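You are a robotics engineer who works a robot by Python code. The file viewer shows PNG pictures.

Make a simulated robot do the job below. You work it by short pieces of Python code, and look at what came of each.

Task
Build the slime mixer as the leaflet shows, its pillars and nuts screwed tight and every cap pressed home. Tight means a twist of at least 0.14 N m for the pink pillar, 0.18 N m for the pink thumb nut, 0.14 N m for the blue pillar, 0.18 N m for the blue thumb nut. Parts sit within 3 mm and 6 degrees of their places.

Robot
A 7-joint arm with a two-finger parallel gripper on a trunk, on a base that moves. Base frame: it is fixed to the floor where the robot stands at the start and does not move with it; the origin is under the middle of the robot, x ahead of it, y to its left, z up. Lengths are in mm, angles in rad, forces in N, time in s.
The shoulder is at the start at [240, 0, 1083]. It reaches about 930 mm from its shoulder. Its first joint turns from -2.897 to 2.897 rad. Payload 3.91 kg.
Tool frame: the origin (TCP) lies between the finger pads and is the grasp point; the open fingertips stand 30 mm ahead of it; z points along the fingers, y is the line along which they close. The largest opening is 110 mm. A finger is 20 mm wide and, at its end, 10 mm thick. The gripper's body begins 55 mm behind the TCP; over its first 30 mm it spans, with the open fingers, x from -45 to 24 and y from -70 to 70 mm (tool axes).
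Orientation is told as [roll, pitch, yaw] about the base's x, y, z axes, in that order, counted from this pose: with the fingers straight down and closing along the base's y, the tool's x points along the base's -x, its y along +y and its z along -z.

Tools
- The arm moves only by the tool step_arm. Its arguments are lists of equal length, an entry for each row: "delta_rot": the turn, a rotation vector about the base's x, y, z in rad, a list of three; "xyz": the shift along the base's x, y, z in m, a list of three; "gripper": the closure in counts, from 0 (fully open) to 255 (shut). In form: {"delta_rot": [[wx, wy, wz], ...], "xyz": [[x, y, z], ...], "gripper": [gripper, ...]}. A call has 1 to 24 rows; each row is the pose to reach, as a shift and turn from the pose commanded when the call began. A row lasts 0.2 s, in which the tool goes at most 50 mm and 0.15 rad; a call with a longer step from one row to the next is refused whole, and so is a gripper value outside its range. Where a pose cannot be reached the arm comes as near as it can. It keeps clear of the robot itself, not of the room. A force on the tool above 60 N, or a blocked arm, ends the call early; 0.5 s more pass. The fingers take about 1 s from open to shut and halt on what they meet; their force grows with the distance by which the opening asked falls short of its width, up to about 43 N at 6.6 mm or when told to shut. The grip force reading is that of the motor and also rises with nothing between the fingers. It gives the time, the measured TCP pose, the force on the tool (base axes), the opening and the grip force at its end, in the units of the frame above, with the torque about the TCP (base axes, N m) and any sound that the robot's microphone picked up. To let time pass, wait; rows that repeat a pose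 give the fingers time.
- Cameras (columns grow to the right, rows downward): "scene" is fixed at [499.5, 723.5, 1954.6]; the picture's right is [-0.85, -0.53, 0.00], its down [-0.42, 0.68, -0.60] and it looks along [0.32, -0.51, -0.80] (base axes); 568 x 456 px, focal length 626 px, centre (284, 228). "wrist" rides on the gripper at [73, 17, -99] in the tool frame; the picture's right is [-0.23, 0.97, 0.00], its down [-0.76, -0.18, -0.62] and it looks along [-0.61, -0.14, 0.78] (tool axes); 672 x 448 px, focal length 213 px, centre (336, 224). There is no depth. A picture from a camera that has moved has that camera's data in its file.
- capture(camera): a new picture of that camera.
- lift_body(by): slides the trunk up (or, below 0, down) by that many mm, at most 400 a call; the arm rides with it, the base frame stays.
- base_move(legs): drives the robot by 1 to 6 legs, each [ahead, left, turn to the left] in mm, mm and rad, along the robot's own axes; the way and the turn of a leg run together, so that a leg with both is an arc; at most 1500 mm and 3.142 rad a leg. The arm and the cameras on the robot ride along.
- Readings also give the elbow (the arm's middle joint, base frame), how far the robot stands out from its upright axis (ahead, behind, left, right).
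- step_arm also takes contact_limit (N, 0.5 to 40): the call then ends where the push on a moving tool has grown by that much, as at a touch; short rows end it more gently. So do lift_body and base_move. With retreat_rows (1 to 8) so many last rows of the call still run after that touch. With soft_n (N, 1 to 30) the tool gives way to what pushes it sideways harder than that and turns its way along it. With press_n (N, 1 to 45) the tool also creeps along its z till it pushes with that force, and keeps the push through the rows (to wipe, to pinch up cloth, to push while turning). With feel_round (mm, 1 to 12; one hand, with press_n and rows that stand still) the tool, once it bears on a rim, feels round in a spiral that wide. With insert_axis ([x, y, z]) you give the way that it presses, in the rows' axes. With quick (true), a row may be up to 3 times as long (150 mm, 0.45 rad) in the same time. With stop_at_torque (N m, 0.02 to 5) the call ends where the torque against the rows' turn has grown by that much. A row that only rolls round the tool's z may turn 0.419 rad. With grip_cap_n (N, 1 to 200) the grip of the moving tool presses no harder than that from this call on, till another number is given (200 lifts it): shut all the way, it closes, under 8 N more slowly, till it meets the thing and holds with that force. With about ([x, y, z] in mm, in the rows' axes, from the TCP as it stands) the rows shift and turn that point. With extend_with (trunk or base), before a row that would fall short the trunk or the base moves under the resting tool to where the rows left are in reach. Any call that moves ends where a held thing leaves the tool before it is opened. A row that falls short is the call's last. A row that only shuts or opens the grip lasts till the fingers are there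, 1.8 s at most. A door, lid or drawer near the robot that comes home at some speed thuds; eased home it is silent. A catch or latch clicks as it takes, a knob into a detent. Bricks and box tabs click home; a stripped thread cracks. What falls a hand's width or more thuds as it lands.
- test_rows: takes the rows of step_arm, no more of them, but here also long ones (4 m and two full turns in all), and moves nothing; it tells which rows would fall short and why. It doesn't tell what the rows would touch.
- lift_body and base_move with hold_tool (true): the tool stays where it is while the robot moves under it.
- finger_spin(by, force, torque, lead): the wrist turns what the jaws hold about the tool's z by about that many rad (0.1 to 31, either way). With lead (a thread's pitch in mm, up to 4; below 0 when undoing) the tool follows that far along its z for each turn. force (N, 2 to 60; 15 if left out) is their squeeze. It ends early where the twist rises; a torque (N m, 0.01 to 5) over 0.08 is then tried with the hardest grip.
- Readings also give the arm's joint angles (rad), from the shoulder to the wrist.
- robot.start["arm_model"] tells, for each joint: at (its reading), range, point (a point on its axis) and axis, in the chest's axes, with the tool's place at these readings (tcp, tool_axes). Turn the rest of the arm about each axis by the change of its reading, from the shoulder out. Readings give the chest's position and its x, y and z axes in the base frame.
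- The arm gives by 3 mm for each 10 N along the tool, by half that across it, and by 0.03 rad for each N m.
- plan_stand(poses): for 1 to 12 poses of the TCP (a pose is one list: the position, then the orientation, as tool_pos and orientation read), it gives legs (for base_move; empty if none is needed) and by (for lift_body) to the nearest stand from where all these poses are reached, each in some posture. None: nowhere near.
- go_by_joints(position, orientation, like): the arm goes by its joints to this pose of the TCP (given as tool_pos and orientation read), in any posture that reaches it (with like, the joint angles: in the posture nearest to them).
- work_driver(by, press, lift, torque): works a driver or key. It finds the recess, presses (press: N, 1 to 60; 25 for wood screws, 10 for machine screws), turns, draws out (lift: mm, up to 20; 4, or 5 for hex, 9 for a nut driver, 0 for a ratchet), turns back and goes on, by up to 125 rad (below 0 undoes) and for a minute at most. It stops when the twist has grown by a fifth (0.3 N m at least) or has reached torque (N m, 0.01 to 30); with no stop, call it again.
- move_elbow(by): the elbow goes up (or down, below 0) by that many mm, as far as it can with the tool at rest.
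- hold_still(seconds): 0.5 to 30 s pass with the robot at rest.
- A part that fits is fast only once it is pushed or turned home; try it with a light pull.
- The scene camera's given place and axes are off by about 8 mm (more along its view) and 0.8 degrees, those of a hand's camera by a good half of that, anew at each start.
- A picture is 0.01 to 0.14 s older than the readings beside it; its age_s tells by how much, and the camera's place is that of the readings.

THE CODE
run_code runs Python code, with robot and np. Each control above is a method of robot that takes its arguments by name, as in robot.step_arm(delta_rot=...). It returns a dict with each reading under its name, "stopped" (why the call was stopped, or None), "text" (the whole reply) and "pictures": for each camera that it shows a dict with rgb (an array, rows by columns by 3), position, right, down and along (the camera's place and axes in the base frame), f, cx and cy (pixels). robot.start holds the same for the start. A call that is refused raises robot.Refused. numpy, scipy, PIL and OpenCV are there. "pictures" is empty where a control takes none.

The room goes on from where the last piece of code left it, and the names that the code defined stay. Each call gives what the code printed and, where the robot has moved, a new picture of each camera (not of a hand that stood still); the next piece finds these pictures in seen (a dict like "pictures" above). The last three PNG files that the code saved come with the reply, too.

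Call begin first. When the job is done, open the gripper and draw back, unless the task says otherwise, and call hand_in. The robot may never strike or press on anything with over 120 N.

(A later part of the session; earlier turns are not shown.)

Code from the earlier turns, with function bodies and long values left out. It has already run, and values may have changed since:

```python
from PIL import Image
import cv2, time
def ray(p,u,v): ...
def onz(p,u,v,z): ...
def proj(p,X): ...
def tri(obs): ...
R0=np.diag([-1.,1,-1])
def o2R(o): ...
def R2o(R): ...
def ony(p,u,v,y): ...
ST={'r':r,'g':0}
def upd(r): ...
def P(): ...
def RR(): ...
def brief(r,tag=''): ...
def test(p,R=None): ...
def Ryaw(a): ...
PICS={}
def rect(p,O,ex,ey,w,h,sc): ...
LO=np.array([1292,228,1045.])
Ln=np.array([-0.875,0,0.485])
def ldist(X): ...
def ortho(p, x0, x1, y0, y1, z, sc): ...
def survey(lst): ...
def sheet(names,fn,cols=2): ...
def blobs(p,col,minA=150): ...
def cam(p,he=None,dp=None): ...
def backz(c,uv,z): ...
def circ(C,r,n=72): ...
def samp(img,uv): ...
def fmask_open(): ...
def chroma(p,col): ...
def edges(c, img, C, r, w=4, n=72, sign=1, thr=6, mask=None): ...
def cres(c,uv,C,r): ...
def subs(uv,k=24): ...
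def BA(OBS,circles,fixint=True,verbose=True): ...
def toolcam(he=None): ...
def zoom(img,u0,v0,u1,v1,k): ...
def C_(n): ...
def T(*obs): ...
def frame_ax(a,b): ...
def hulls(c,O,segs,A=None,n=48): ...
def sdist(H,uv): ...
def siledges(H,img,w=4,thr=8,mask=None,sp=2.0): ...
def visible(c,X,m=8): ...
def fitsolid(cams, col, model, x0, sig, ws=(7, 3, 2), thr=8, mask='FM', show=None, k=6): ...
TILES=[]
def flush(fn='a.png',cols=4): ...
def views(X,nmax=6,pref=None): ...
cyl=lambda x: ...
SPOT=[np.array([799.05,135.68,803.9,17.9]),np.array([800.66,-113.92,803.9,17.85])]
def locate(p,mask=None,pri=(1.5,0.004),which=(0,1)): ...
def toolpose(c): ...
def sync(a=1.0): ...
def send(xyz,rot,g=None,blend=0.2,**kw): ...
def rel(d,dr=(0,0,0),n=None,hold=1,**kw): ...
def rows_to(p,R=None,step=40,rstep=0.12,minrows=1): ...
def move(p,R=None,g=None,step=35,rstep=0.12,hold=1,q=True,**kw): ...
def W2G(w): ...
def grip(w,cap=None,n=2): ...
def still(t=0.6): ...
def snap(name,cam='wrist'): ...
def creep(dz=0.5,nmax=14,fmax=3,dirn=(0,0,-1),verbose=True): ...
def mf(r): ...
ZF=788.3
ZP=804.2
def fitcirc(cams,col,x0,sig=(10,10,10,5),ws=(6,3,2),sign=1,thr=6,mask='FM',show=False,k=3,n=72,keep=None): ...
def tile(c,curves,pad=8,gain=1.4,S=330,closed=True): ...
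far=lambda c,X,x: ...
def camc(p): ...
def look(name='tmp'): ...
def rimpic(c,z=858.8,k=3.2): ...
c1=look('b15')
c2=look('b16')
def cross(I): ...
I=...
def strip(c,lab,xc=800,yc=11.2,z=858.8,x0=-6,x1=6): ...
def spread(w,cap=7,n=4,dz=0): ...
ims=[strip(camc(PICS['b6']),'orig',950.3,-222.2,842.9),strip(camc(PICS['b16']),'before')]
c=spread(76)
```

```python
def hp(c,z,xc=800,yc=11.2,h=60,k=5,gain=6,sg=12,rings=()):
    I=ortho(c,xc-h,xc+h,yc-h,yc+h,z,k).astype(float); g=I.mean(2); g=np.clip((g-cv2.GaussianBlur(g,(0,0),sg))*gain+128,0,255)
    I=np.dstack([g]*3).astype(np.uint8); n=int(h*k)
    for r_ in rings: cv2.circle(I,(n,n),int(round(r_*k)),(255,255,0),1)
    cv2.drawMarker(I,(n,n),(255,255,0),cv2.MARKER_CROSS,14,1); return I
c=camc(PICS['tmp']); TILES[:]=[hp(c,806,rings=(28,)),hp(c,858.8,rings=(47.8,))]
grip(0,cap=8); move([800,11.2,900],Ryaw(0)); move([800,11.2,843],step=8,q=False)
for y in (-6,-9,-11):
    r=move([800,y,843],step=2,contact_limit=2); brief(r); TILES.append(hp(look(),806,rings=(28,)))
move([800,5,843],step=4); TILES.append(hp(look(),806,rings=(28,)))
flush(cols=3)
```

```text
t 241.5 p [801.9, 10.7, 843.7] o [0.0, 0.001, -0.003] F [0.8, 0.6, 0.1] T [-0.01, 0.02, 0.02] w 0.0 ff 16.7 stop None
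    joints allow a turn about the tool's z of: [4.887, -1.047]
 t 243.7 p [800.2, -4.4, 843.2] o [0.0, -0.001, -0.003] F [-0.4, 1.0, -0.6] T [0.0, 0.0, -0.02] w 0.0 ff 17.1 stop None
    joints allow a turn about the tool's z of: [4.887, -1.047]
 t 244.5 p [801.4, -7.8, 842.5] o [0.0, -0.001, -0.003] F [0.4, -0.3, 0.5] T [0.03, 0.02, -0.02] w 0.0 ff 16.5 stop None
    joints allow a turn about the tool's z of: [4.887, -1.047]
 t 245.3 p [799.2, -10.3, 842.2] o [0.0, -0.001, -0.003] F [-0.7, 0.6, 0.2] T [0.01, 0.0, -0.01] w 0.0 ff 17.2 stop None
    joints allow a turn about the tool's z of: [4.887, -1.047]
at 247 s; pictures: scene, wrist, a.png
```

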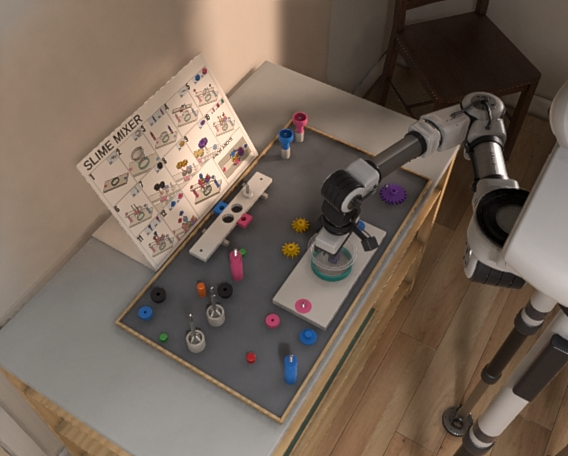

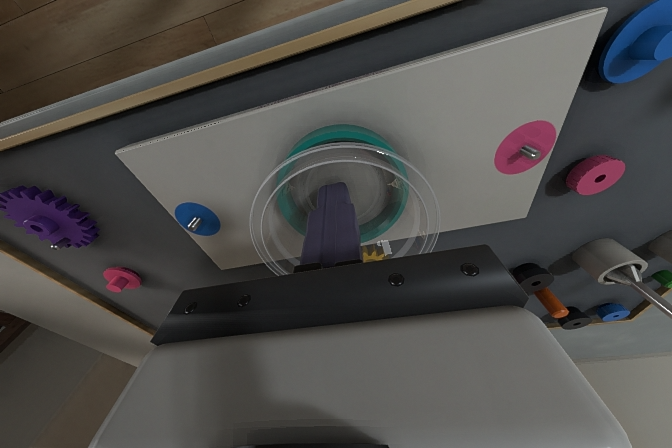

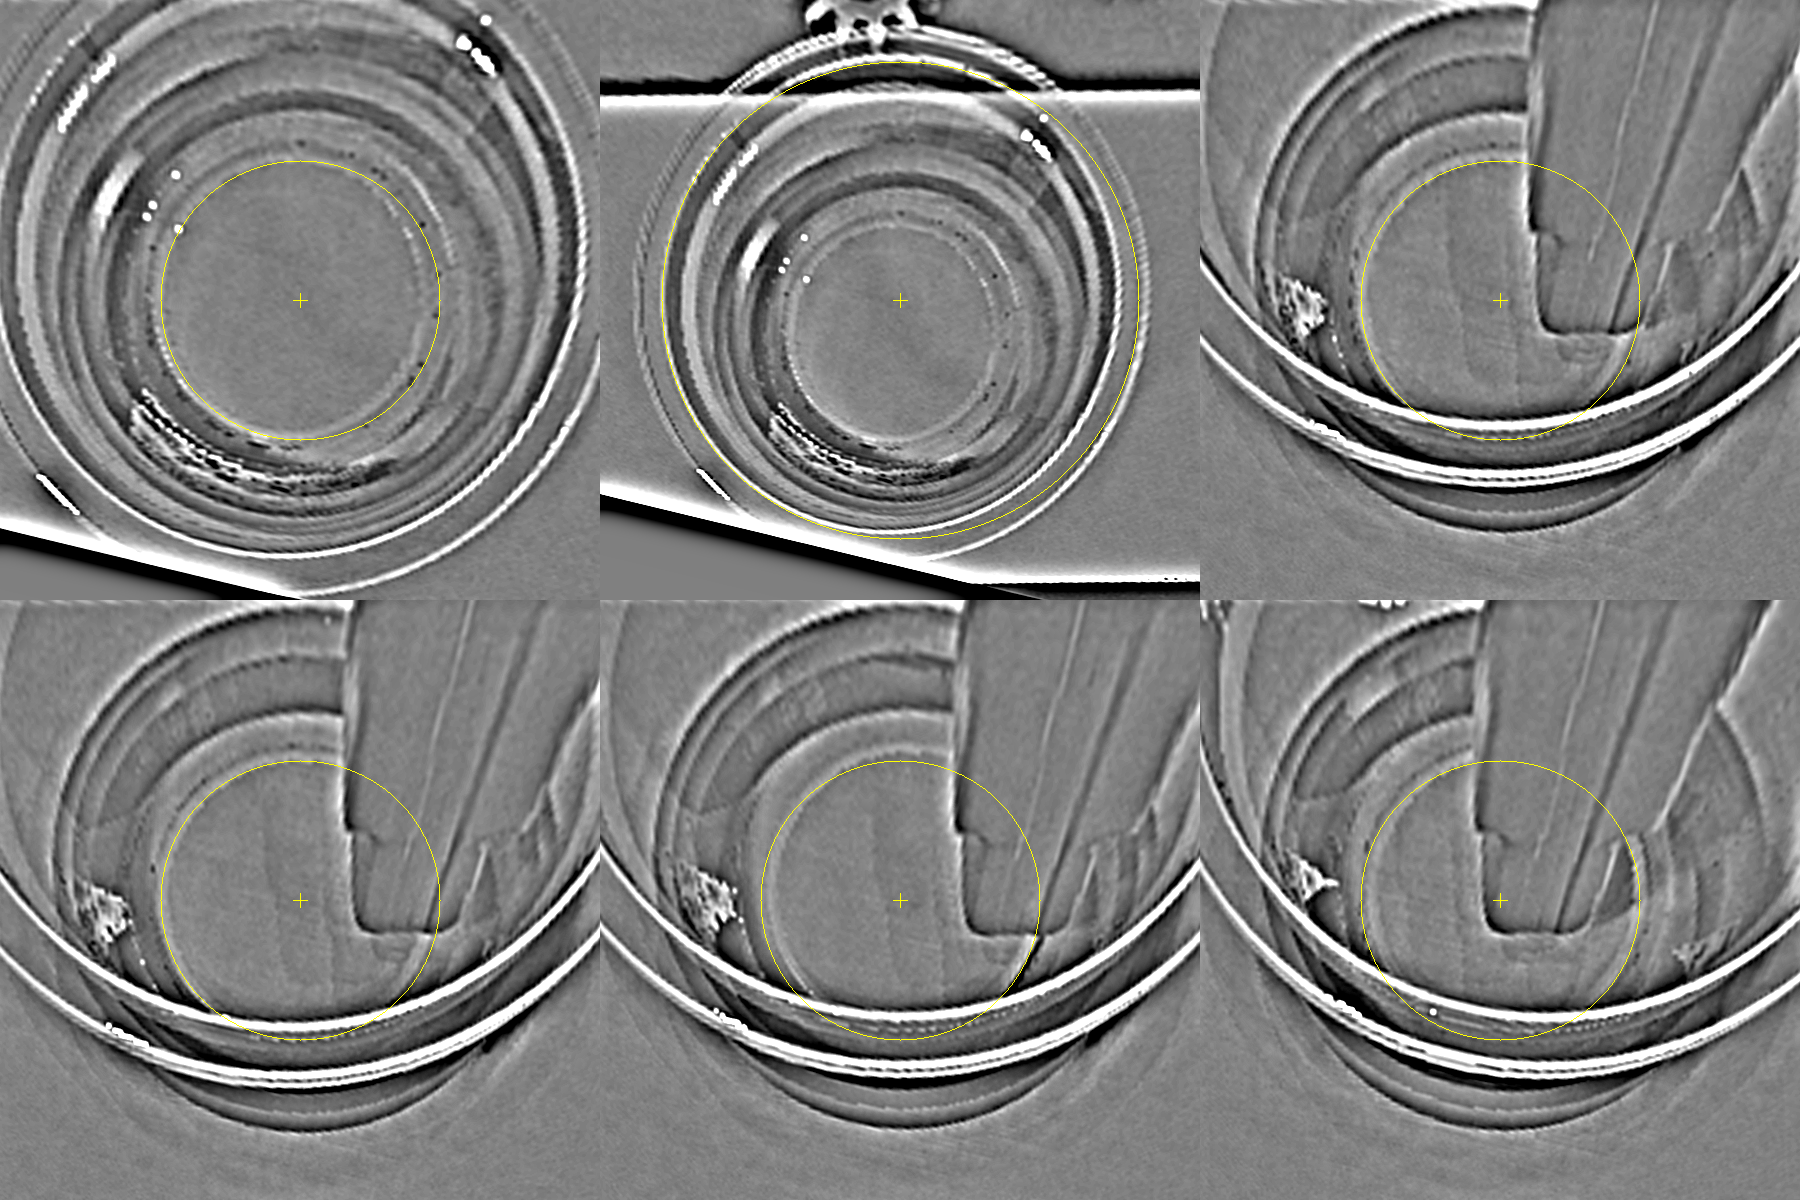

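```python
move([800,11.2,843],step=4); move([800,11.2,900],step=15); grip(110.2,cap=200); move([860,-9,935],Ryaw(0)); c=look('b17')
TILES[:]=[hp(c,806,rings=(28,)),hp(c,858.8,rings=(47.8,))]; flush('b.png',cols=2)
print(locate(PICS['b17']))
pil=lambda x:(np.array([x[0],x[1],0]),[(ZF,x[3],x[2],x[3])])
vs=['s3','e1','e2','s0','s2','hi0','e0','tmp']
print(fitsolid([C_(v) for v in vs if v!='tmp'],'pink',pil,[964,141,876,12],[5,5,10,3],show=True,k=4))
print(T(('d4',70,289),('b14',90,255)), onz(C_('d4'),143,222,ZF),onz(C_('b14'),163,198,ZF))
flush()
```

```text
(array([-0.58,  1.07,  0.21, -0.  ,  0.  ,  0.  ]), [72, 72])
(array([964.84, 140.67, 871.26,  12.05]), np.float64(0.46617580969365235), [102, 64, 81, 68, 0, 53, 39])
(array([742.69, 280.83, 892.79]), np.float64(1.2)) [743.15 279.85 788.3 ] [742.24 275.66 788.3 ]
at 251 s; pictures: scene, wrist, b.png, a.png
```

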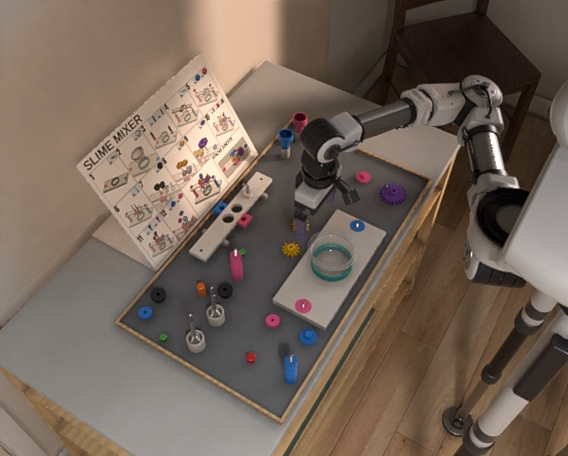

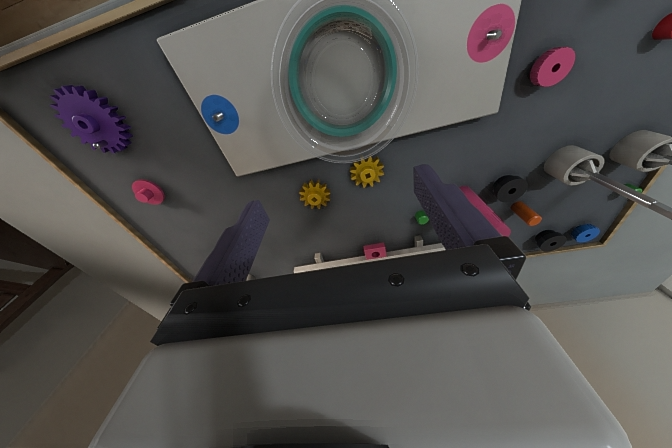

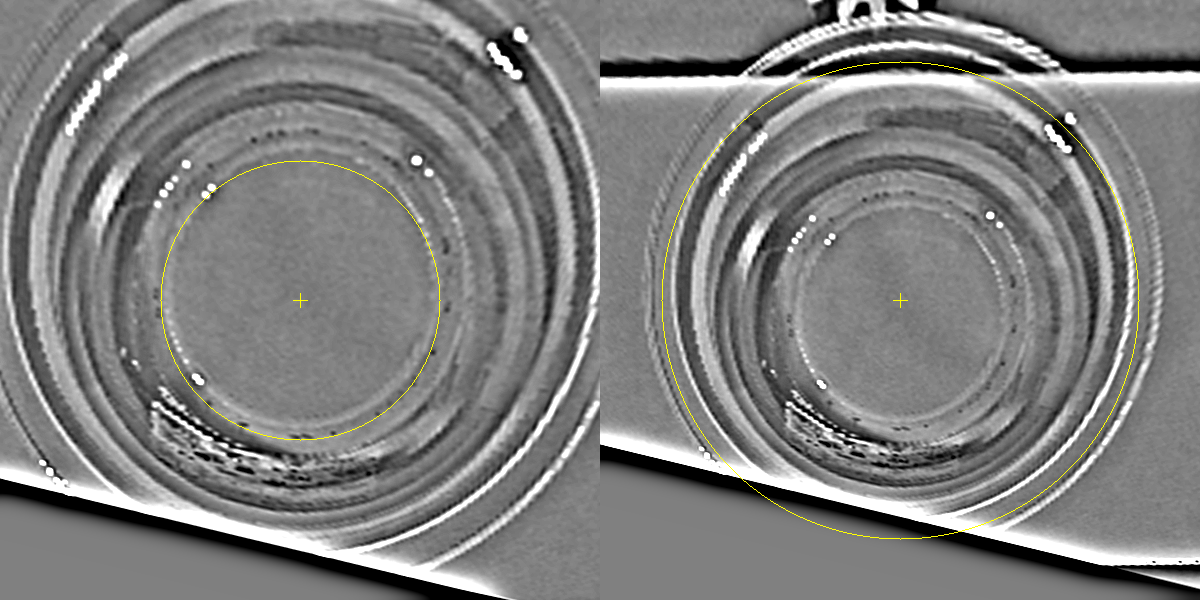

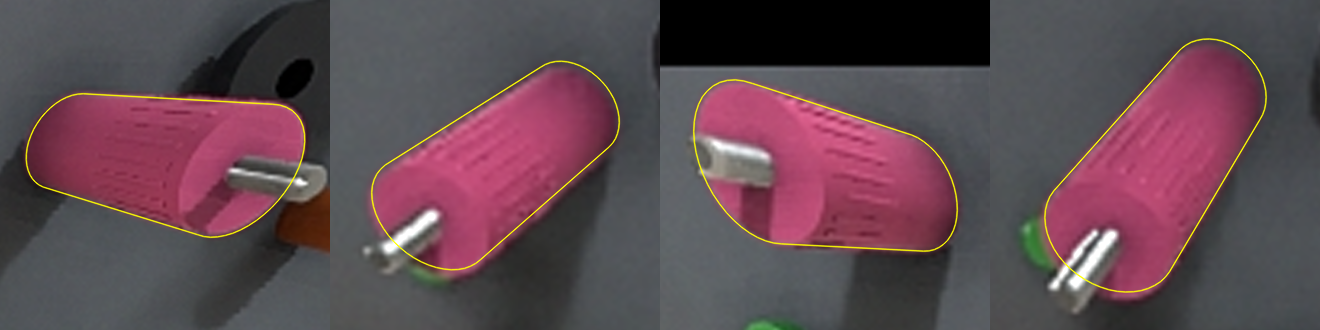

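```python
grip(0,cap=8); move([800,11.2,900],Ryaw(0)); move([800,11.2,843],step=8)
r=move([779,11.2,843],step=2,contact_limit=2); brief(r)
move([800,11.2,843],step=4); move([800,11.2,900],step=15); grip(110.2,cap=200); move([845,-9,935],Ryaw(0)); p=snap('b18'); dp,ne=locate(p); c=cam(p,dp=dp)
TILES[:]=[hp(c,806,rings=(28,)),hp(c,858.8,rings=(47.8,))]; flush('b.png',cols=2)
```

```text
t 263.9 p [778.9, 11.3, 842.5] o [-0.002, -0.004, 0.004] F [0.1, -0.2, -0.3] T [-0.01, -0.03, 0.02] w 0.0 ff 0.2 stop None
    joints allow a turn about the tool's z of: [4.887, -1.047]
at 269 s; pictures: scene, wrist, b.png
```

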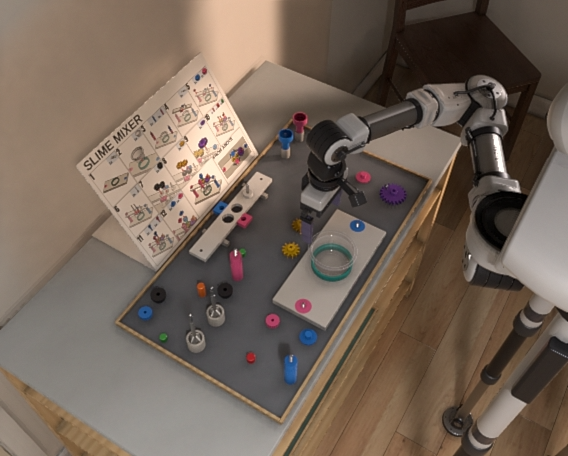

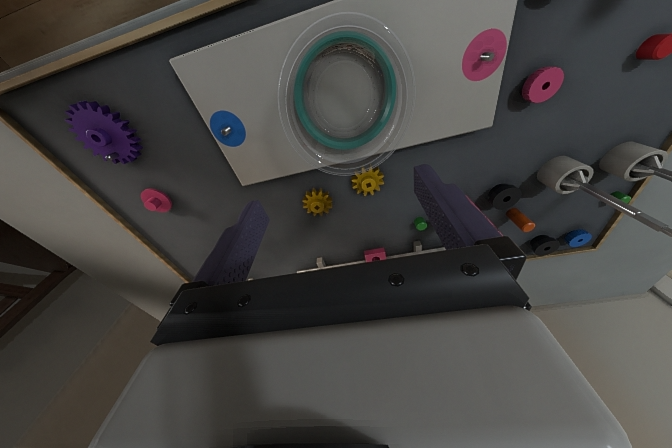

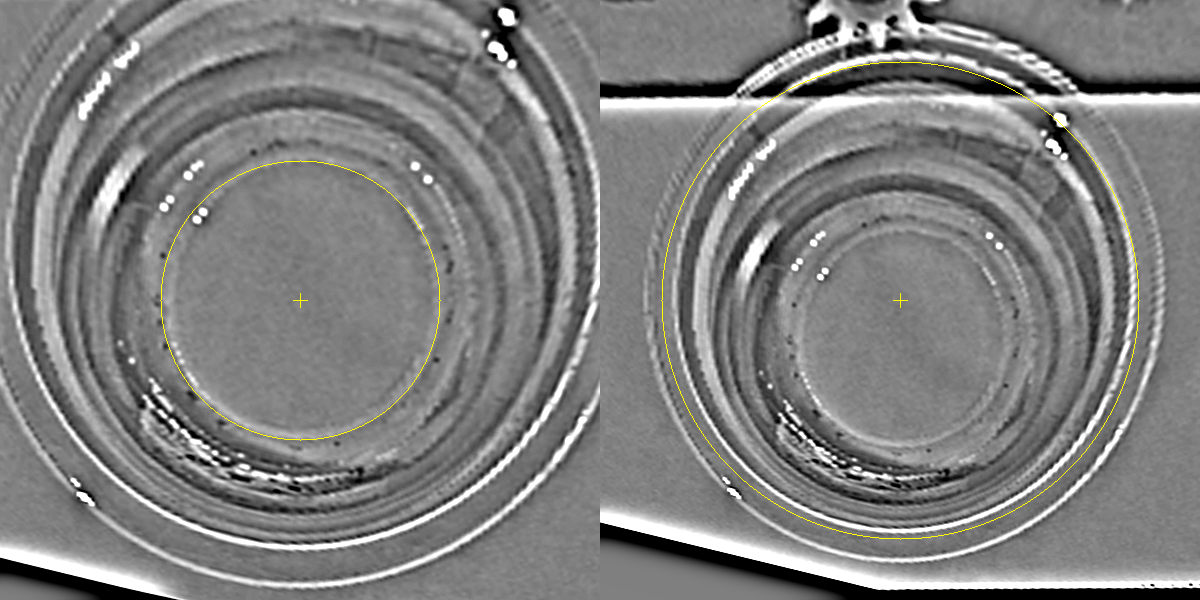

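```python
OB={'pinkpil':(964.8,140.7,12,895),'bluepil':(742.7,280,12,895),'wh1':(942,252.3,4,913),'wh1cup':(942,252.3,18,830),'wh2':(943.8,323,4,913),'wh2cup':(943.8,323,18,830),
'fb':(1065.7,-227.9,18,864),'fp':(1065.7,-297.2,18,864),'bowl':(800,11.2,55,860),'orange':(1003.8,218.7,8,824),'post':(1066,-50,10,844)}
def handpts(w):
    pts=[]
    for sg in (-1,1):
        for z in np.arange(-55,31,5.):
            th=10 if z>10 else (17 if z>-35 else 22)
            for x in (-10,0,10):
                for y in (0,th/2,th): pts.append([x,sg*(w/2+y),z])
    for z in (-55,-70,-85):
        for x in np.linspace(-45,24,8):
            for y in np.linspace(-70,70,15): pts.append([x,y,z])
    for z in (-86,-110,-140):
        for x in np.linspace(-55,40,8):
            for y in np.linspace(-75,75,15): pts.append([x,y,z])
    for z in (-80,-100,-125):
        for x in np.linspace(40,110,6):
            for y in np.linspace(-15,55,6): pts.append([x,y,z])
    return np.array(pts)
def clear(p,R,w,skip=(),n=3):
    X=handpts(w)@R.T+np.array(p); out=[]
    for k,(x,y,r_,zt) in OB.items():
        if k in skip: continue
        dr=np.hypot(X[:,0]-x,X[:,1]-y)-r_; dz=X[:,2]-zt
        d=np.where((dr>0)&(dz>0),np.hypot(dr,dz),np.maximum(dr,dz)); out.append((round(float(d.min()),1),k))
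    k=(np.abs(X[:,1]-15)<225); 
    if k.any(): out.append((round(float(((X[k]-LO)@Ln).min()),1),'leaflet'))
    return sorted(out)[:n]
def fmask(w):
    tc=toolcam(); m=np.zeros((448,672),np.uint8)
    for sg in (-1,1):
        for z0,z1,th in ((30,5,10),(10,-55,18)):
            X=np.array([[x,sg*(w/2+y),z] for x in (-10,10) for y in (0,th) for z in (z0,z1)]); uv=proj(tc,X)
            cv2.fillConvexPoly(m,cv2.convexHull(np.round(uv).astype(np.int32)),1)
    cv2.fillPoly(m,[np.array([(182,288),(488,243),(530,300),(640,448),(85,448),(147,342)])],1)
    return cv2.dilate(m,np.ones((5,5),np.uint8))
print(clear([964.8,140.7,872],Ryaw(0),50,skip=['pinkpil']))
grip(50); move([880,100,980],Ryaw(0)); move([964.8,140.7,935],Ryaw(0),q=False)
c=look('p0'); x,e,ne=fitsolid([c],'pink',pil,[964.8,140.7,872,12],[5,5,3,1],mask=fmask(50),show=True);print(x,e,ne)
move([x[0],x[1],872],step=15,q=False)
c=look('p1'); x,e,ne=fitsolid([c],'pink',pil,x,[5,5,3,1],mask=fmask(50),show=True);print(x,e,ne,ST['cp'])
flush(cols=2)
```

```text
[(40.1, 'wh1'), (47.4, 'orange'), (60.9, 'wh1cup')]
 t 273.1 p [964.3, 139.6, 935.6] o [0.0, 0.006, 0.0] F [-0.5, -1.0, -1.2] T [0.02, -0.02, -0.01] w 50.1 ff 0.0 stop None
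    joints allow a turn about the tool's z of: [5.061, -1.047]
[965.76 140.98 869.68  12.22] 0.11196117360532298 [67]
 t 274.7 p [964.9, 141.2, 871.6] o [0.001, 0.004, 0.0] F [-0.4, 0.0, 0.1] T [-0.01, -0.03, 0.0] w 50.1 ff 0.1 stop None
    joints allow a turn about the tool's z of: [5.061, -1.047]
[965.69 140.34 871.14  12.14] 0.10991992848173027 [98] [965.58 141.02 871.92]
at 275 s; pictures: scene, wrist, a.png
```

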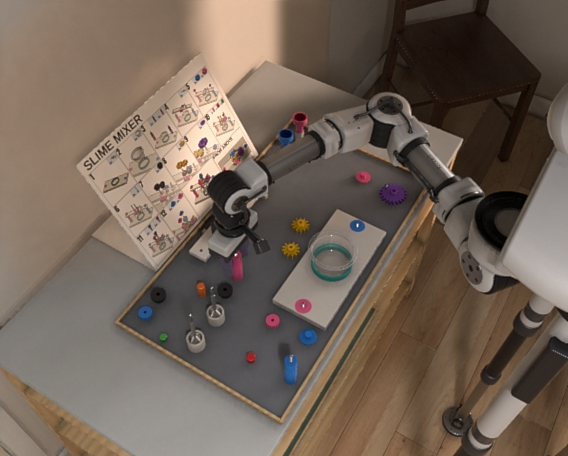

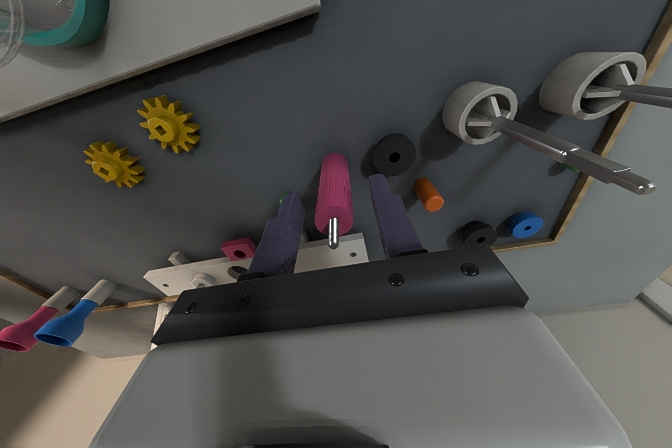

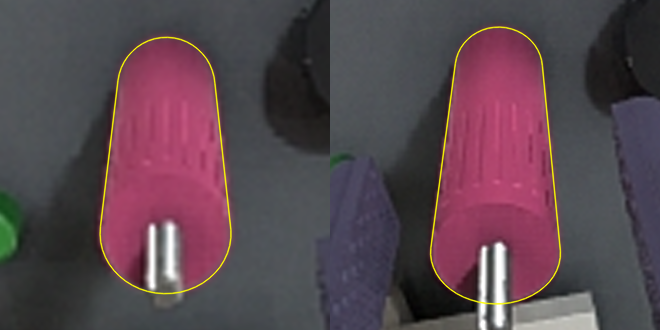

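```python
move([965.6,140.4,868],step=5)
r=grip(0,cap=25,n=3); brief(r)
rel([0,0,6],n=2); r=rel([0,0,90]); brief(r)
def tcam(p):
    c=dict(toolcam()); c['rgb']=p['rgb']
    # flip to a z-up frame riding on the tool (equal to base axes at yaw 0)
    c['position']=R0@c['position']; c['R']=R0@c['R']; c['right'],c['down'],c['along']=c['R'].T
    return c
p=snap('p2'); c=tcam(p)
held=lambda x:(np.array([x[0],x[1],x[2]]),[(0,x[5],83,x[5])],frame_ax(x[3],x[4]))
x,e,ne=fitsolid([c],'pink',held,[0,0,-79.7,0,0,12.1],[3,3,0.5,.03,.03,.3],mask=fmask(r['grip_width']),show=True);print(x.round(3).tolist(),e,ne)
flush(cols=1)
```

```text
t 277.2 p [964.7, 140.5, 867.8] o [0.001, 0.002, 0.0] F [-1.0, 0.1, 0.0] T [0.05, 0.0, 0.01] w 23.0 ff 24.0 stop None
    mean force: [-0.08, 0.01, -0.1] | joints allow a turn about the tool's z of: [5.061, -1.047]
 t 279.1 p [965.0, 137.8, 963.6] o [0.0, 0.002, 0.0] F [-0.2, 0.3, -0.7] T [0.01, 0.0, 0.02] w 23.0 ff 24.1 stop None
    joints allow a turn about the tool's z of: [5.061, -1.047]
[-1.261, 0.226, -79.74, 0.089, 0.183, 11.744] 0.19489106062843575 [43]
at 279 s; pictures: scene, wrist, a.png
```

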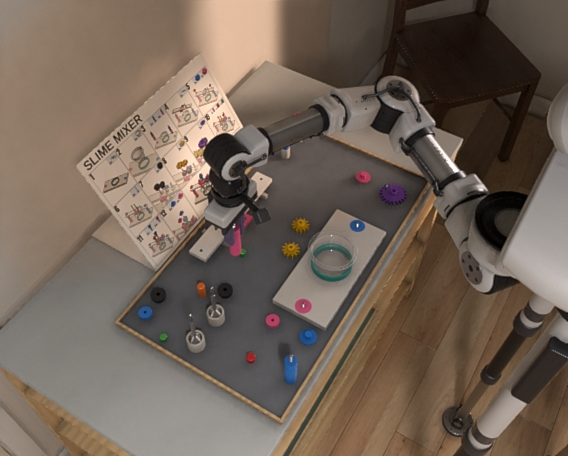

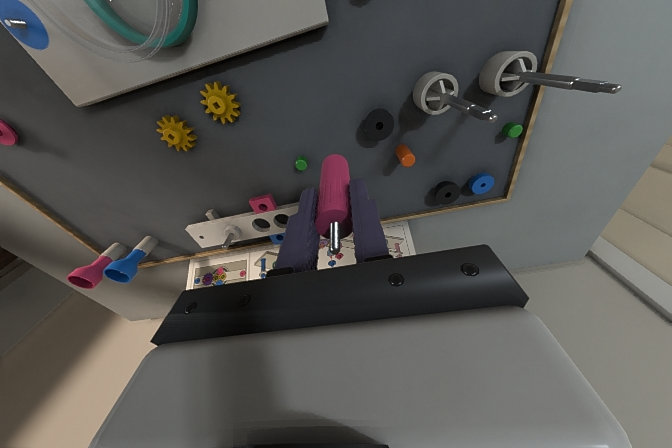

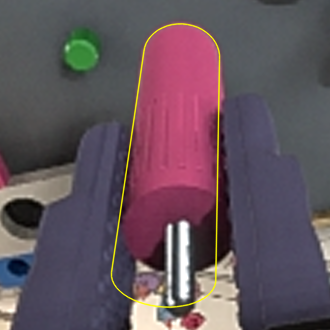

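```python
BM=np.zeros((448,672),np.uint8); cv2.fillPoly(BM,[np.array([(182,284),(488,240),(535,300),(640,448),(85,448),(147,342)])],1)
def nch(col):
    return lambda c: chroma(c,col)/(c['rgb'].astype(float).sum(2)+60)*300
x,e,ne=fitsolid([c],nch('pink'),held,[0,0,-79.7,0,0,12.1],[3,3,0.5,.02,.02,.3],ws=(3,2),mask=BM,show=True);print(x.round(3).tolist(),e,ne)
x,e,ne=fitsolid([tcam(PICS['p1'])],nch('pink'),held,[0,0,-83.6,0,0,12.1],[3,3,0.5,.02,.02,.3],ws=(3,2),mask=BM,show=True);print(x.round(3).tolist(),e,ne)
# plate stud
for n in ('closed0','d6','d5','d8'):
    k=0 if n in('closed0','d8') else 1
    tile(C_(n),[circ([*SPOT[k][:2],ZP],3),circ([*SPOT[k][:2],ZP+12],3)],pad=10)
flush(cols=3)
```

```text
[-0.824, -0.127, -79.92, 0.013, 0.013, 11.665] 0.3225020350799923 [99]
[0.544, -0.921, -83.629, 0.0, -0.005, 12.596] 0.17548465144454894 [101]
at 279 s; pictures: a.png
```

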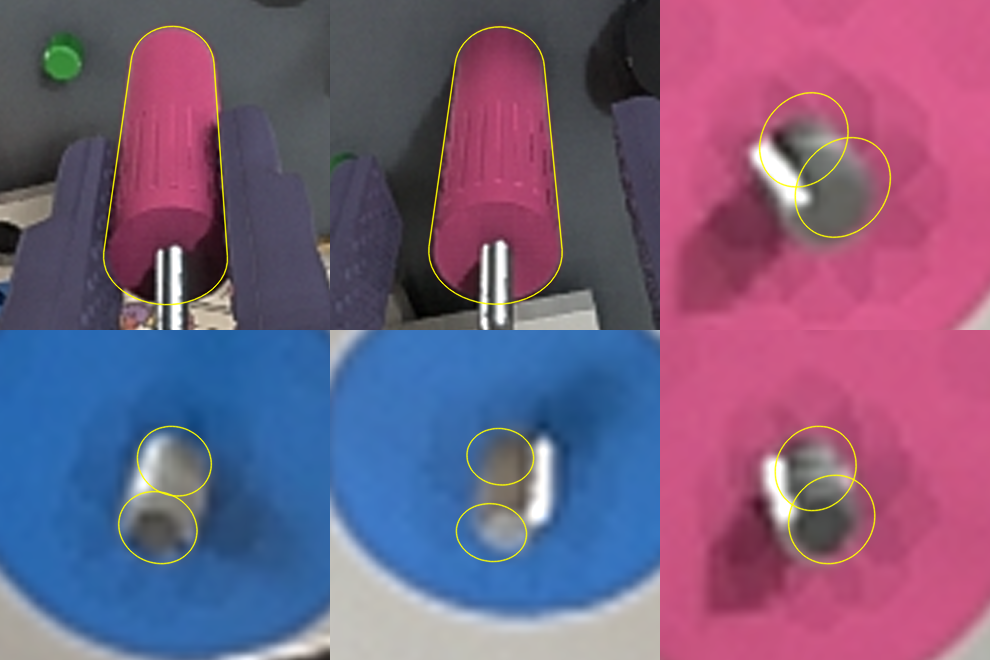

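```python
def spotfit(k,name='tmp',show=True):
    c=look(name); m=fmask(ST['r']['grip_width'])
    x,e,ne=fitcirc([c],('pink','blue')[k],SPOT[k],sig=(3,3,1,0.1),ws=(4,2),thr=25,mask=m,show=show)
    return x,e,ne
move([880,136,965]); move([799.5,135.8,945],Ryaw(0),q=False); move([799.5,135.8,912],step=12,q=False)
x,e,ne=spotfit(0); print(x,e,ne,ST['cp'])
h,e,ne=fitsolid([tcam(PICS['tmp'])],nch('pink'),held,[0,0,-79.7,0,0,12.1],[3,3,0.5,.02,.02,.3],ws=(3,2),mask=BM,show=True);print(h.round(3).tolist(),e,ne)
flush(cols=2)
```

```text
t 281.4 p [800.3, 136.9, 945.9] o [0.0, 0.004, 0.0] F [-0.2, -0.1, -0.3] T [0.02, -0.02, -0.01] w 23.0 ff 23.8 stop None
    joints allow a turn about the tool's z of: [4.712, -1.396]
 t 282.5 p [799.6, 136.0, 912.7] o [0.001, 0.002, 0.0] F [0.0, 0.4, -0.3] T [0.01, 0.02, 0.0] w 22.8 ff 24.1 stop None
    joints allow a turn about the tool's z of: [4.712, -1.396]
[799.93 136.16 803.94  17.9 ] 0.03 [52] [799.52 135.84 912.14]
[0.351, -0.685, -79.809, 0.006, -0.003, 11.626] 0.5814326893638224 [80]
at 283 s; pictures: scene, wrist, a.png
```

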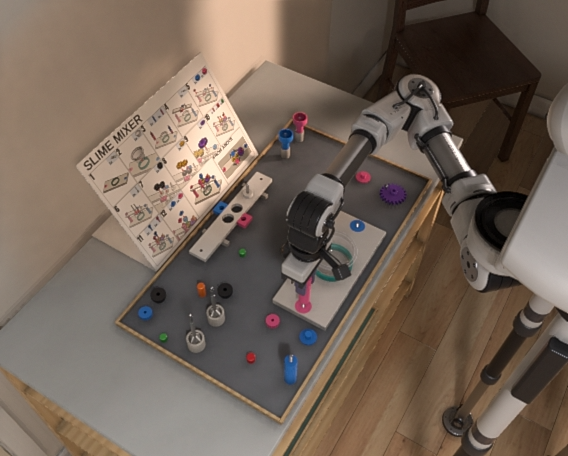

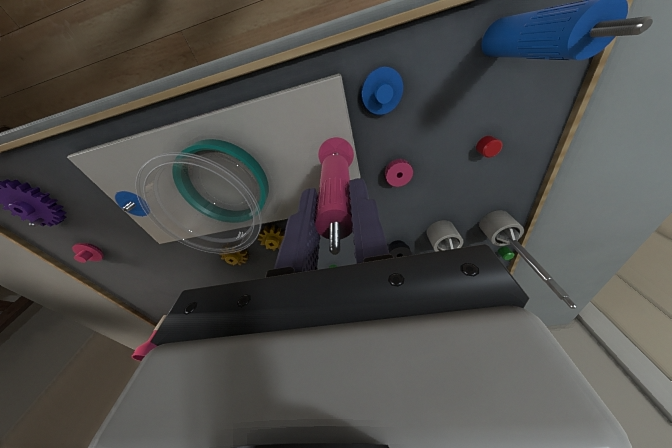

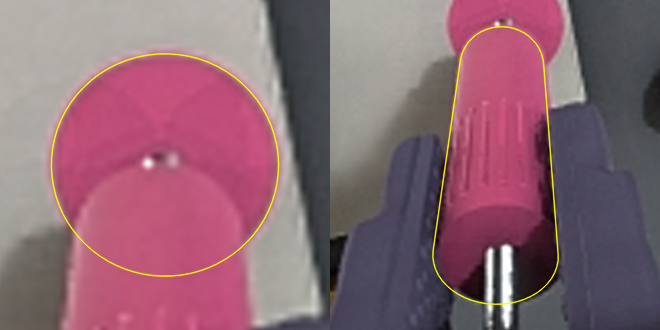

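```python
move([800.1,136.4,898],step=5)
o=creep(0.8,16,3)
```

```text
cp [799.82 136.46 896.98] rd [798.8, 136.7, 897.2] F [-0.16  0.23 -0.37] T [-0.02, 0.04, -0.01]
  cp [799.82 136.46 896.18] rd [798.1, 136.4, 896.5] F [-0.11 -0.16 -0.62] T [0.0, 0.0, 0.0]
  cp [799.82 136.46 895.38] rd [799.7, 137.7, 895.1] F [ 0.03  0.01 -0.51] T [0.01, -0.03, -0.03]
  cp [799.82 136.46 894.58] rd [800.2, 136.4, 893.9] F [ 0.1  -0.02 -0.53] T [-0.02, -0.02, -0.02]
  cp [799.82 136.46 893.78] rd [799.5, 136.9, 893.8] F [ 0.06  0.07 -0.33] T [0.02, 0.0, -0.04]
  cp [799.82 136.46 892.98] rd [799.6, 136.8, 893.8] F [ 0.06 -0.4  -0.62] T [-0.02, -0.01, 0.04]
  cp [799.82 136.46 892.18] rd [799.3, 135.5, 892.5] F [ 0.25  0.29 -0.6 ] T [0.03, 0.0, 0.02]
  cp [799.82 136.46 891.38] rd [800.0, 136.9, 890.4] F [ 0.3  -0.16 -0.16] T [0.02, -0.01, 0.03]
  cp [799.82 136.46 890.58] rd [800.0, 136.9, 890.4] F [-0.04 -0.03 -0.25] T [-0.05, -0.02, -0.01]
  cp [799.82 136.46 889.78] rd [800.0, 136.3, 890.0] F [ 0.05  0.15 -0.69] T [0.0, -0.02, 0.0]
  cp [799.82 136.46 888.98] rd [799.6, 136.9, 889.1] F [-0.3  -0.13 -0.49] T [0.01, 0.03, 0.03]
  cp [799.82 136.46 888.18] rd [799.3, 135.7, 887.2] F [-1.21  2.44 -1.8 ] T [0.15, 0.12, 0.04]
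at 295 s; pictures: scene, wrist
```

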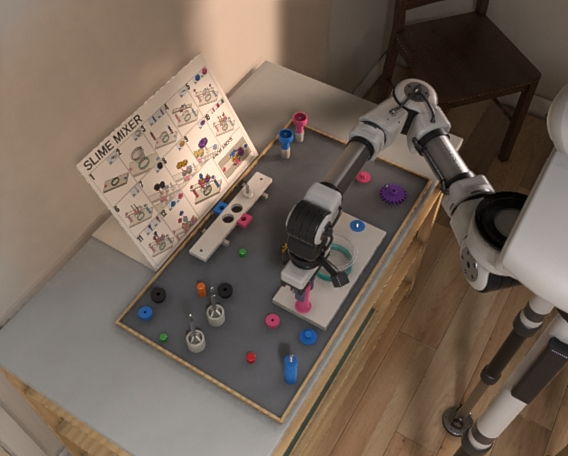

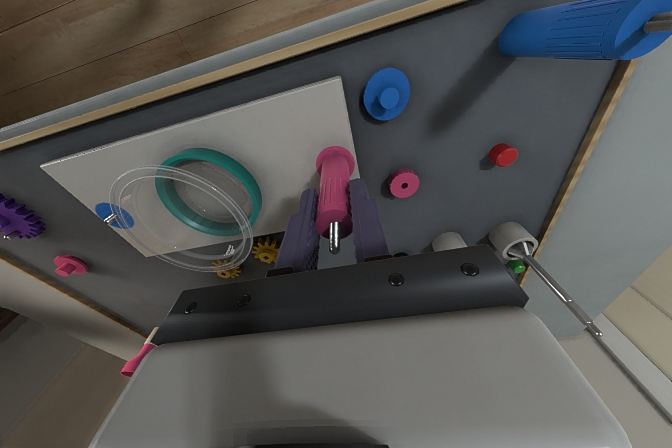

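```python
rel([-0.2,0.3,0],hold=3,blend=0); brief(ST['r'])
z0=P()[2]
r=rel([0,0,0],[0,0,-3.14],n=12,hold=2,press_n=4,stop_at_torque=0.12); brief(r); r=still(); brief(r); print(P()[2]-z0)
```

```text
t 295.4 p [799.3, 135.7, 887.2] o [0.005, 0.002, 0.001] F [-0.5, 2.5, -1.4] T [0.15, 0.08, 0.04] w 22.8 ff 24.0 stop None
    mean force: [-1.29, 3.02, -1.1] | joints allow a turn about the tool's z of: [4.538, -1.396]
 t 298.4 p [800.8, 135.6, 886.6] o [-0.001, 0.002, 3.139] F [0.2, 0.1, 4.1] T [-0.02, 0.02, 0.06] w 22.8 ff 24.4 stop None
    mean force: [0.85, 0.03, 2.98] | joints allow a turn about the tool's z of: [1.396, -4.538]
 t 299.0 p [800.8, 135.6, 886.6] o [-0.003, 0.002, 3.138] F [0.9, -0.3, 2.3] T [-0.02, 0.0, 0.04] w 22.8 ff 23.8 stop None
    mean force: [0.06, 0.12, 3.32]
-0.6000000000000227
at 299 s; pictures: scene, wrist
```

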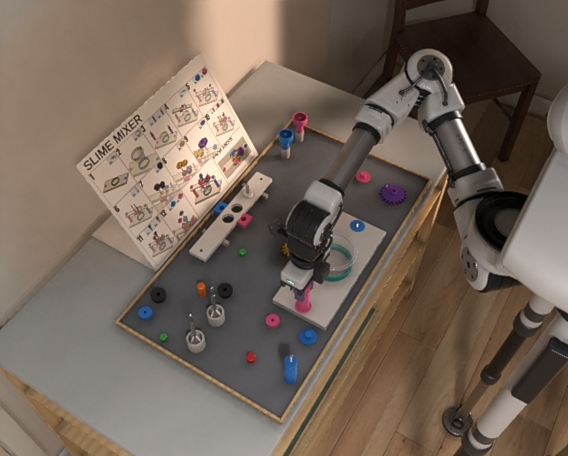

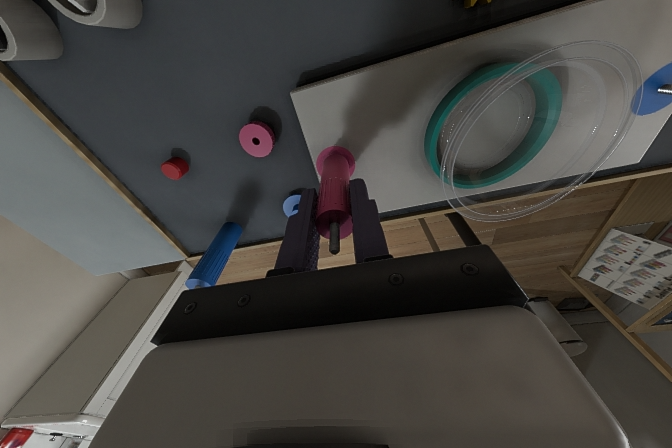

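```python
r=upd(robot.finger_spin(by=12,force=15,torque=0.07,lead=1.25)); brief(r); sync()
```

```text
t 346.0 p [800.1, 136.0, 885.3] o [-0.004, 0.011, -2.583] F [0.4, 0.4, 0.0] T [0.01, 0.0, -0.02] w 36.2 ff 0.1 stop None
    mean force: [0.05, 0.14, -0.08] | fingers rolled: 12.008 | strokes: 5
at 346 s; pictures: scene, wrist
```

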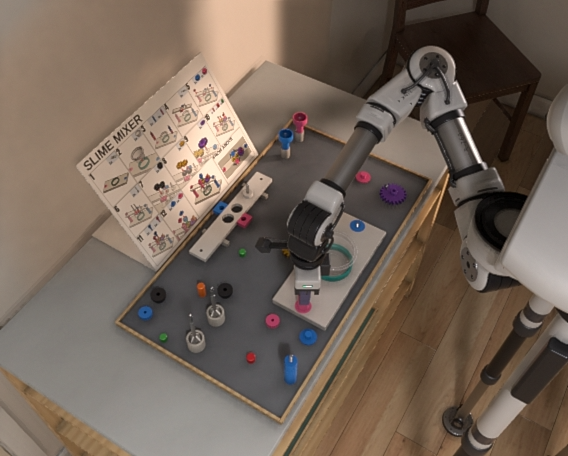

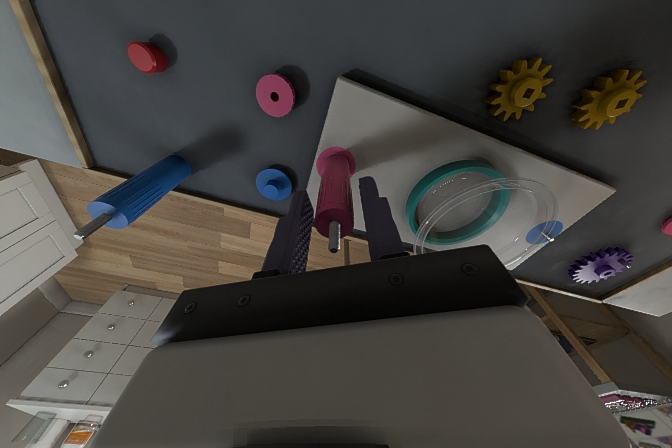

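```python
def j7(): return ST['r']['joint angles'][6]
def yaw(): return R2o(ST['cR'])[2]
def turn_free(a,xy=None,z=None):
    # turn by a (base z) in free air, and end level over xy
    n=int(np.ceil(abs(a)/0.4))
    while n>0:
        m=min(n,22); b=a*m/n; send([np.zeros(3)]*(m+1),[np.array([0,0,b*min(i+1,m)/m]) for i in range(m+1)]); a-=b; n-=m
    p=ST['cp'].copy()
    if xy is not None: p[:2]=xy
    if z is not None: p[2]=z
    return move(p,Ryaw(yaw()),hold=2)
def stroke(a,tq,press=3,rs=0.2):
    n=int(np.ceil(a/rs)); done=0
    while n>0:
        m=min(n,23); b=a*m/n; j0=j7()
        kw=dict(stop_at_torque=tq); 
        if press: kw['press_n']=press
        r=send([np.zeros(3)]*(m+1),[np.array([0,0,-b*min(i+1,m)/m]) for i in range(m+1)],**kw); done+=j7()-j0; a-=b; n-=m
        if r['stopped']: break
    return r,done
def tz(n=6):
    T_=[still(0.5)['torque'] for i in range(n)]; return np.mean(T_,0).round(3),mf(ST['r'])
print(j7(),ST['r']['text'][-200:])
turn_free(j7()+2.5,xy=(800.1,136.0)); print(j7(),ST['cp'],R2o(ST['cR']))
r=grip(0,cap=20,n=3); brief(r); print(tz(3))
r,d=stroke(4.4,0.1); brief(r); print(d,tz())
```

```text
0.969 5.3, 2.4, 0.004]
stands out: [643.0, 340.0, 340.0, 340.0]
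chest position: [392.9, -0.5, 1051.4]
chest axes: [[1.0, 0.0003, 0.0], [-0.0003, 1.0, 0.0], [0.0, 0.0, 1.0]]
fingers rolled: 12.008
strokes: 5
-2.436 [800.1 136.  885.3] [0.   0.   0.89]
 t 349.9 p [800.1, 136.7, 886.6] o [-0.004, 0.003, 0.889] F [1.4, 0.7, 2.9] T [-0.14, 0.21, 0.03] w 23.0 ff 21.8 stop None
    mean force: [1.5, 0.26, 2.97] | joints allow a turn about the tool's z of: [5.411, -0.524]
(array([-0.1 ,  0.22,  0.03]), array([1.7 , 0.43, 3.07]))
 t 356.3 p [799.9, 135.5, 885.9] o [-0.003, 0.001, 2.766] F [0.7, -0.1, 2.9] T [-0.01, -0.01, 0.05] w 23.0 ff 21.8 stop None
    joints allow a turn about the tool's z of: [1.047, -4.887]
4.309 (array([-0.02, -0.01,  0.02]), array([0.66, 0.15, 3.08]))
at 359 s; pictures: scene, wrist
```

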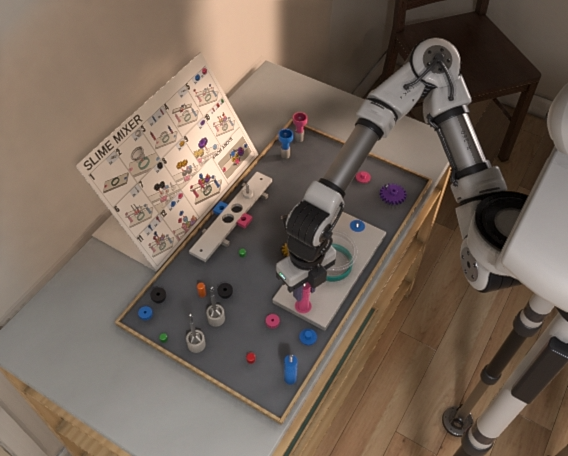

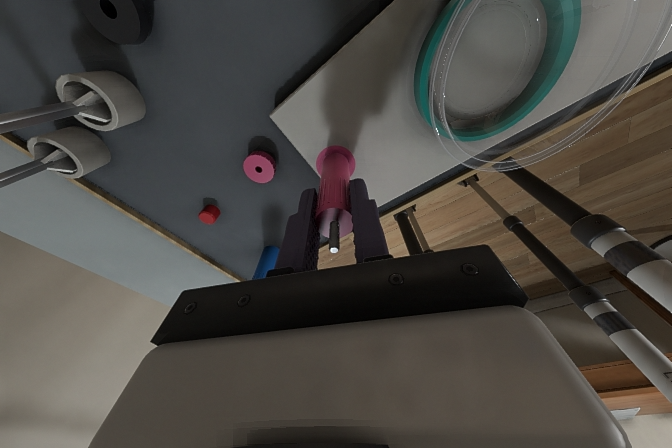

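```python
def piltop(k,col):
    c=look(); f=lambda x:(np.array([x[0],x[1],x[2]]),[(-83,x[3],0,x[3])])
    x,e,ne=fitsolid([c],nch(col),f,[*ST['cp'][:2],889,12.2],[2,2,4,.3],ws=(4,2),mask=BM); return x,e
for i in range(3):
    grip(38,n=2); turn_free(j7()+2.5,xy=(800.0,136.0),z=885.5); print(piltop(0,'pink'))
    r=grip(0,cap=20,n=3)
    r,d=stroke(4.4,0.1); brief(r); print(d,tz())
    if r['stopped']: break
```

```text
(array([798.86, 135.35, 888.67,  11.98]), np.float64(0.174142196647324))
 t 370.4 p [799.1, 136.9, 884.1] o [0.0, -0.005, 2.739] F [0.4, 0.3, 3.8] T [0.03, -0.06, 0.02] w 23.0 ff 16.9 stop None
    joints allow a turn about the tool's z of: [1.047, -4.887]
4.335 (array([ 0.01, -0.02,  0.01]), array([-0.04,  0.14,  3.46]))
(array([799.73, 136.71, 887.1 ,  12.09]), np.float64(0.17188644902473982))
 t 383.8 p [800.1, 135.4, 883.7] o [-0.004, 0.002, -2.238] F [-0.8, -0.3, 0.5] T [-0.08, 0.11, -0.11] w 22.8 ff 20.4 stop stopped in row 18: the torque grew by the amount asked; the commanded pose is now the measured one
    joints allow a turn about the tool's z of: [2.443, -3.665] | stopped in row 18: the torque grew by the amount asked; the commanded pose is now the measured one
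3.0890000000000004 (array([-0.1 ,  0.1 , -0.09]), array([-1.38, -0.98,  0.38]))
at 387 s; pictures: scene, wrist
```

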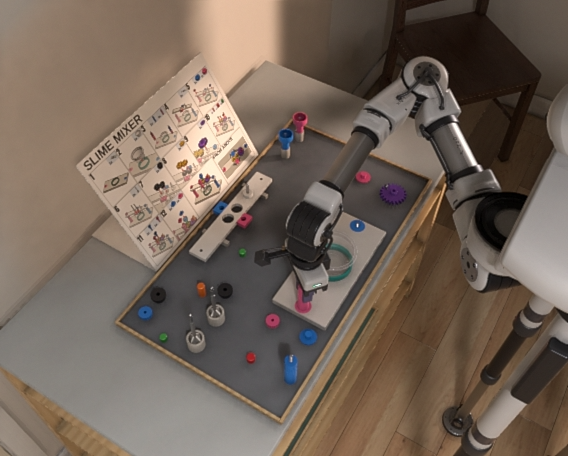

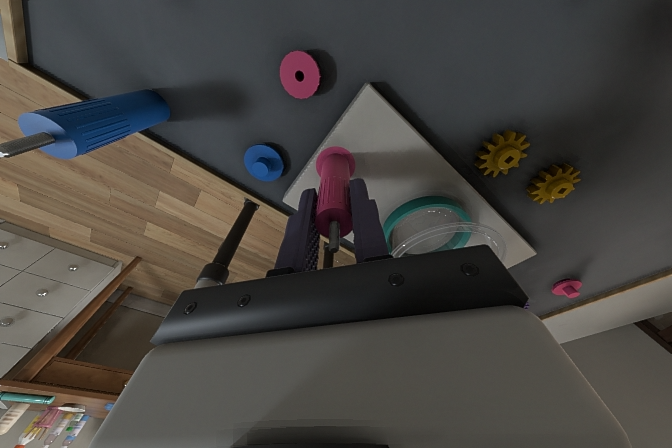

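```python
def tighten(target,step=0.02,nmax=40,n=3):
    tot=0
    for i in range(nmax):
        r=rel([0,0,0],[0,0,-step],n=1,hold=2,blend=0); tot+=step
        t=np.mean([r['torque'][2]]+[still(0.5)['torque'][2] for k in range(n)])
        ex=[l for l in r['text'].split('\n') if 'sound' in l or 'heard' in l]
        print('%.3f Tz %.3f (%.2f) yaw %.3f F'%(tot,t,r['torque'][2],r['orientation'][2]),mf(ST['r']),ex)
        if t>=target or r['stopped'] or ex: break
    return t
grip(0,cap=30,n=2)
tighten(0.19,0.015,14)
```

```text
0.015 Tz 0.072 (0.06) yaw -2.247 F [-2.86 -2.36  0.23] []
0.030 Tz 0.133 (0.14) yaw -2.262 F [-0.43 -0.41 -0.31] []
0.045 Tz 0.123 (0.12) yaw -2.274 F [-0.12 -0.2  -0.03] []
0.060 Tz 0.113 (0.14) yaw -2.292 F [-2.63 -1.66  0.42] []
0.075 Tz 0.138 (0.16) yaw -2.308 F [0.57 0.54 0.13] []
0.090 Tz 0.150 (0.15) yaw -2.323 F [ 0.22 -0.02 -0.33] []
0.105 Tz 0.130 (0.17) yaw -2.337 F [-0.16  0.33  0.12] []
0.120 Tz 0.175 (0.20) yaw -2.350 F [-2.69 -1.54 -0.44] []
0.135 Tz 0.135 (0.14) yaw -2.363 F [-2.78 -2.02 -0.19] []
0.150 Tz 0.160 (0.17) yaw -2.386 F [-0.23  0.13 -0.04] []
0.165 Tz 0.178 (0.18) yaw -2.396 F [-1.72 -1.87  0.31] []
0.180 Tz 0.160 (0.14) yaw -2.409 F [-2.41 -1.93  0.41] []
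0.195 Tz 0.182 (0.20) yaw -2.428 F [ 0.15 -1.02  2.52] []
0.210 Tz 0.195 (0.22) yaw -2.442 F [ 0.02 -0.49  0.02] []
at 418 s; pictures: scene, wrist
```

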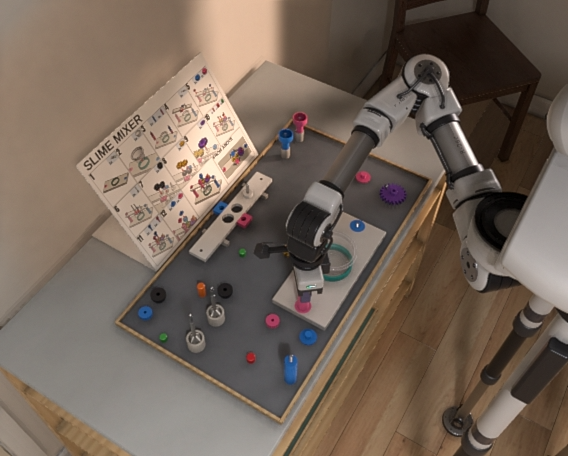

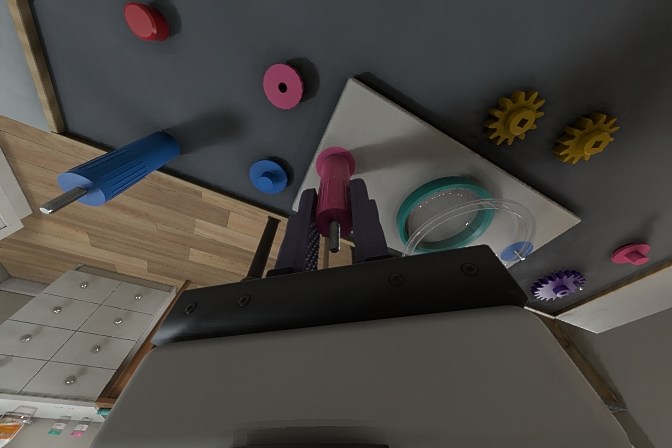

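```python
tighten(0.21,0.02,3,n=5)
r=grip(45,cap=200,n=2); brief(r); rel([0,0,70]); grip(110.2)
turn_free(-yaw()); move([830,30,975],Ryaw(0)); p=snap('q0'); c=camc(p)
for k in (1,): print(fitcirc([c],'blue',SPOT[1],sig=(5,5,0.3,0.1),thr=20))
OB.pop('pinkpil'); OB['pinkpil']=(799.5,135.8,12,911)
print(fitsolid([c],nch('pink'),lambda x:(np.array([x[0],x[1],x[2]]),[(-83,x[3],0,x[3])]),[799.5,135.8,887.2,12.2],[2,2,4,.3],ws=(4,2),show=True))
flush(cols=1)
```

```text
0.020 Tz 0.192 (0.23) yaw -2.461 F [0.16 0.1  0.5 ] []
0.040 Tz 0.198 (0.25) yaw -2.483 F [-0.15 -0.31 -0.05] []
0.060 Tz 0.228 (0.27) yaw -2.502 F [-0.15 -0.17 -0.02] []
 t 428.9 p [800.5, 135.7, 883.7] o [-0.001, 0.004, -2.511] F [0.0, -1.0, -0.5] T [-0.01, 0.04, 0.0] w 45.1 ff 0.0 stop None
    mean force: [-0.17, 0.03, 0.06] | joints allow a turn about the tool's z of: [2.094, -3.84]
(array([ 801.15, -113.22,  803.88,   17.7 ]), 0.05, [72])
(array([799.94, 136.25, 886.83,  12.25]), np.float64(0.32868658173709164), [47])
at 435 s; pictures: scene, wrist, a.png
```

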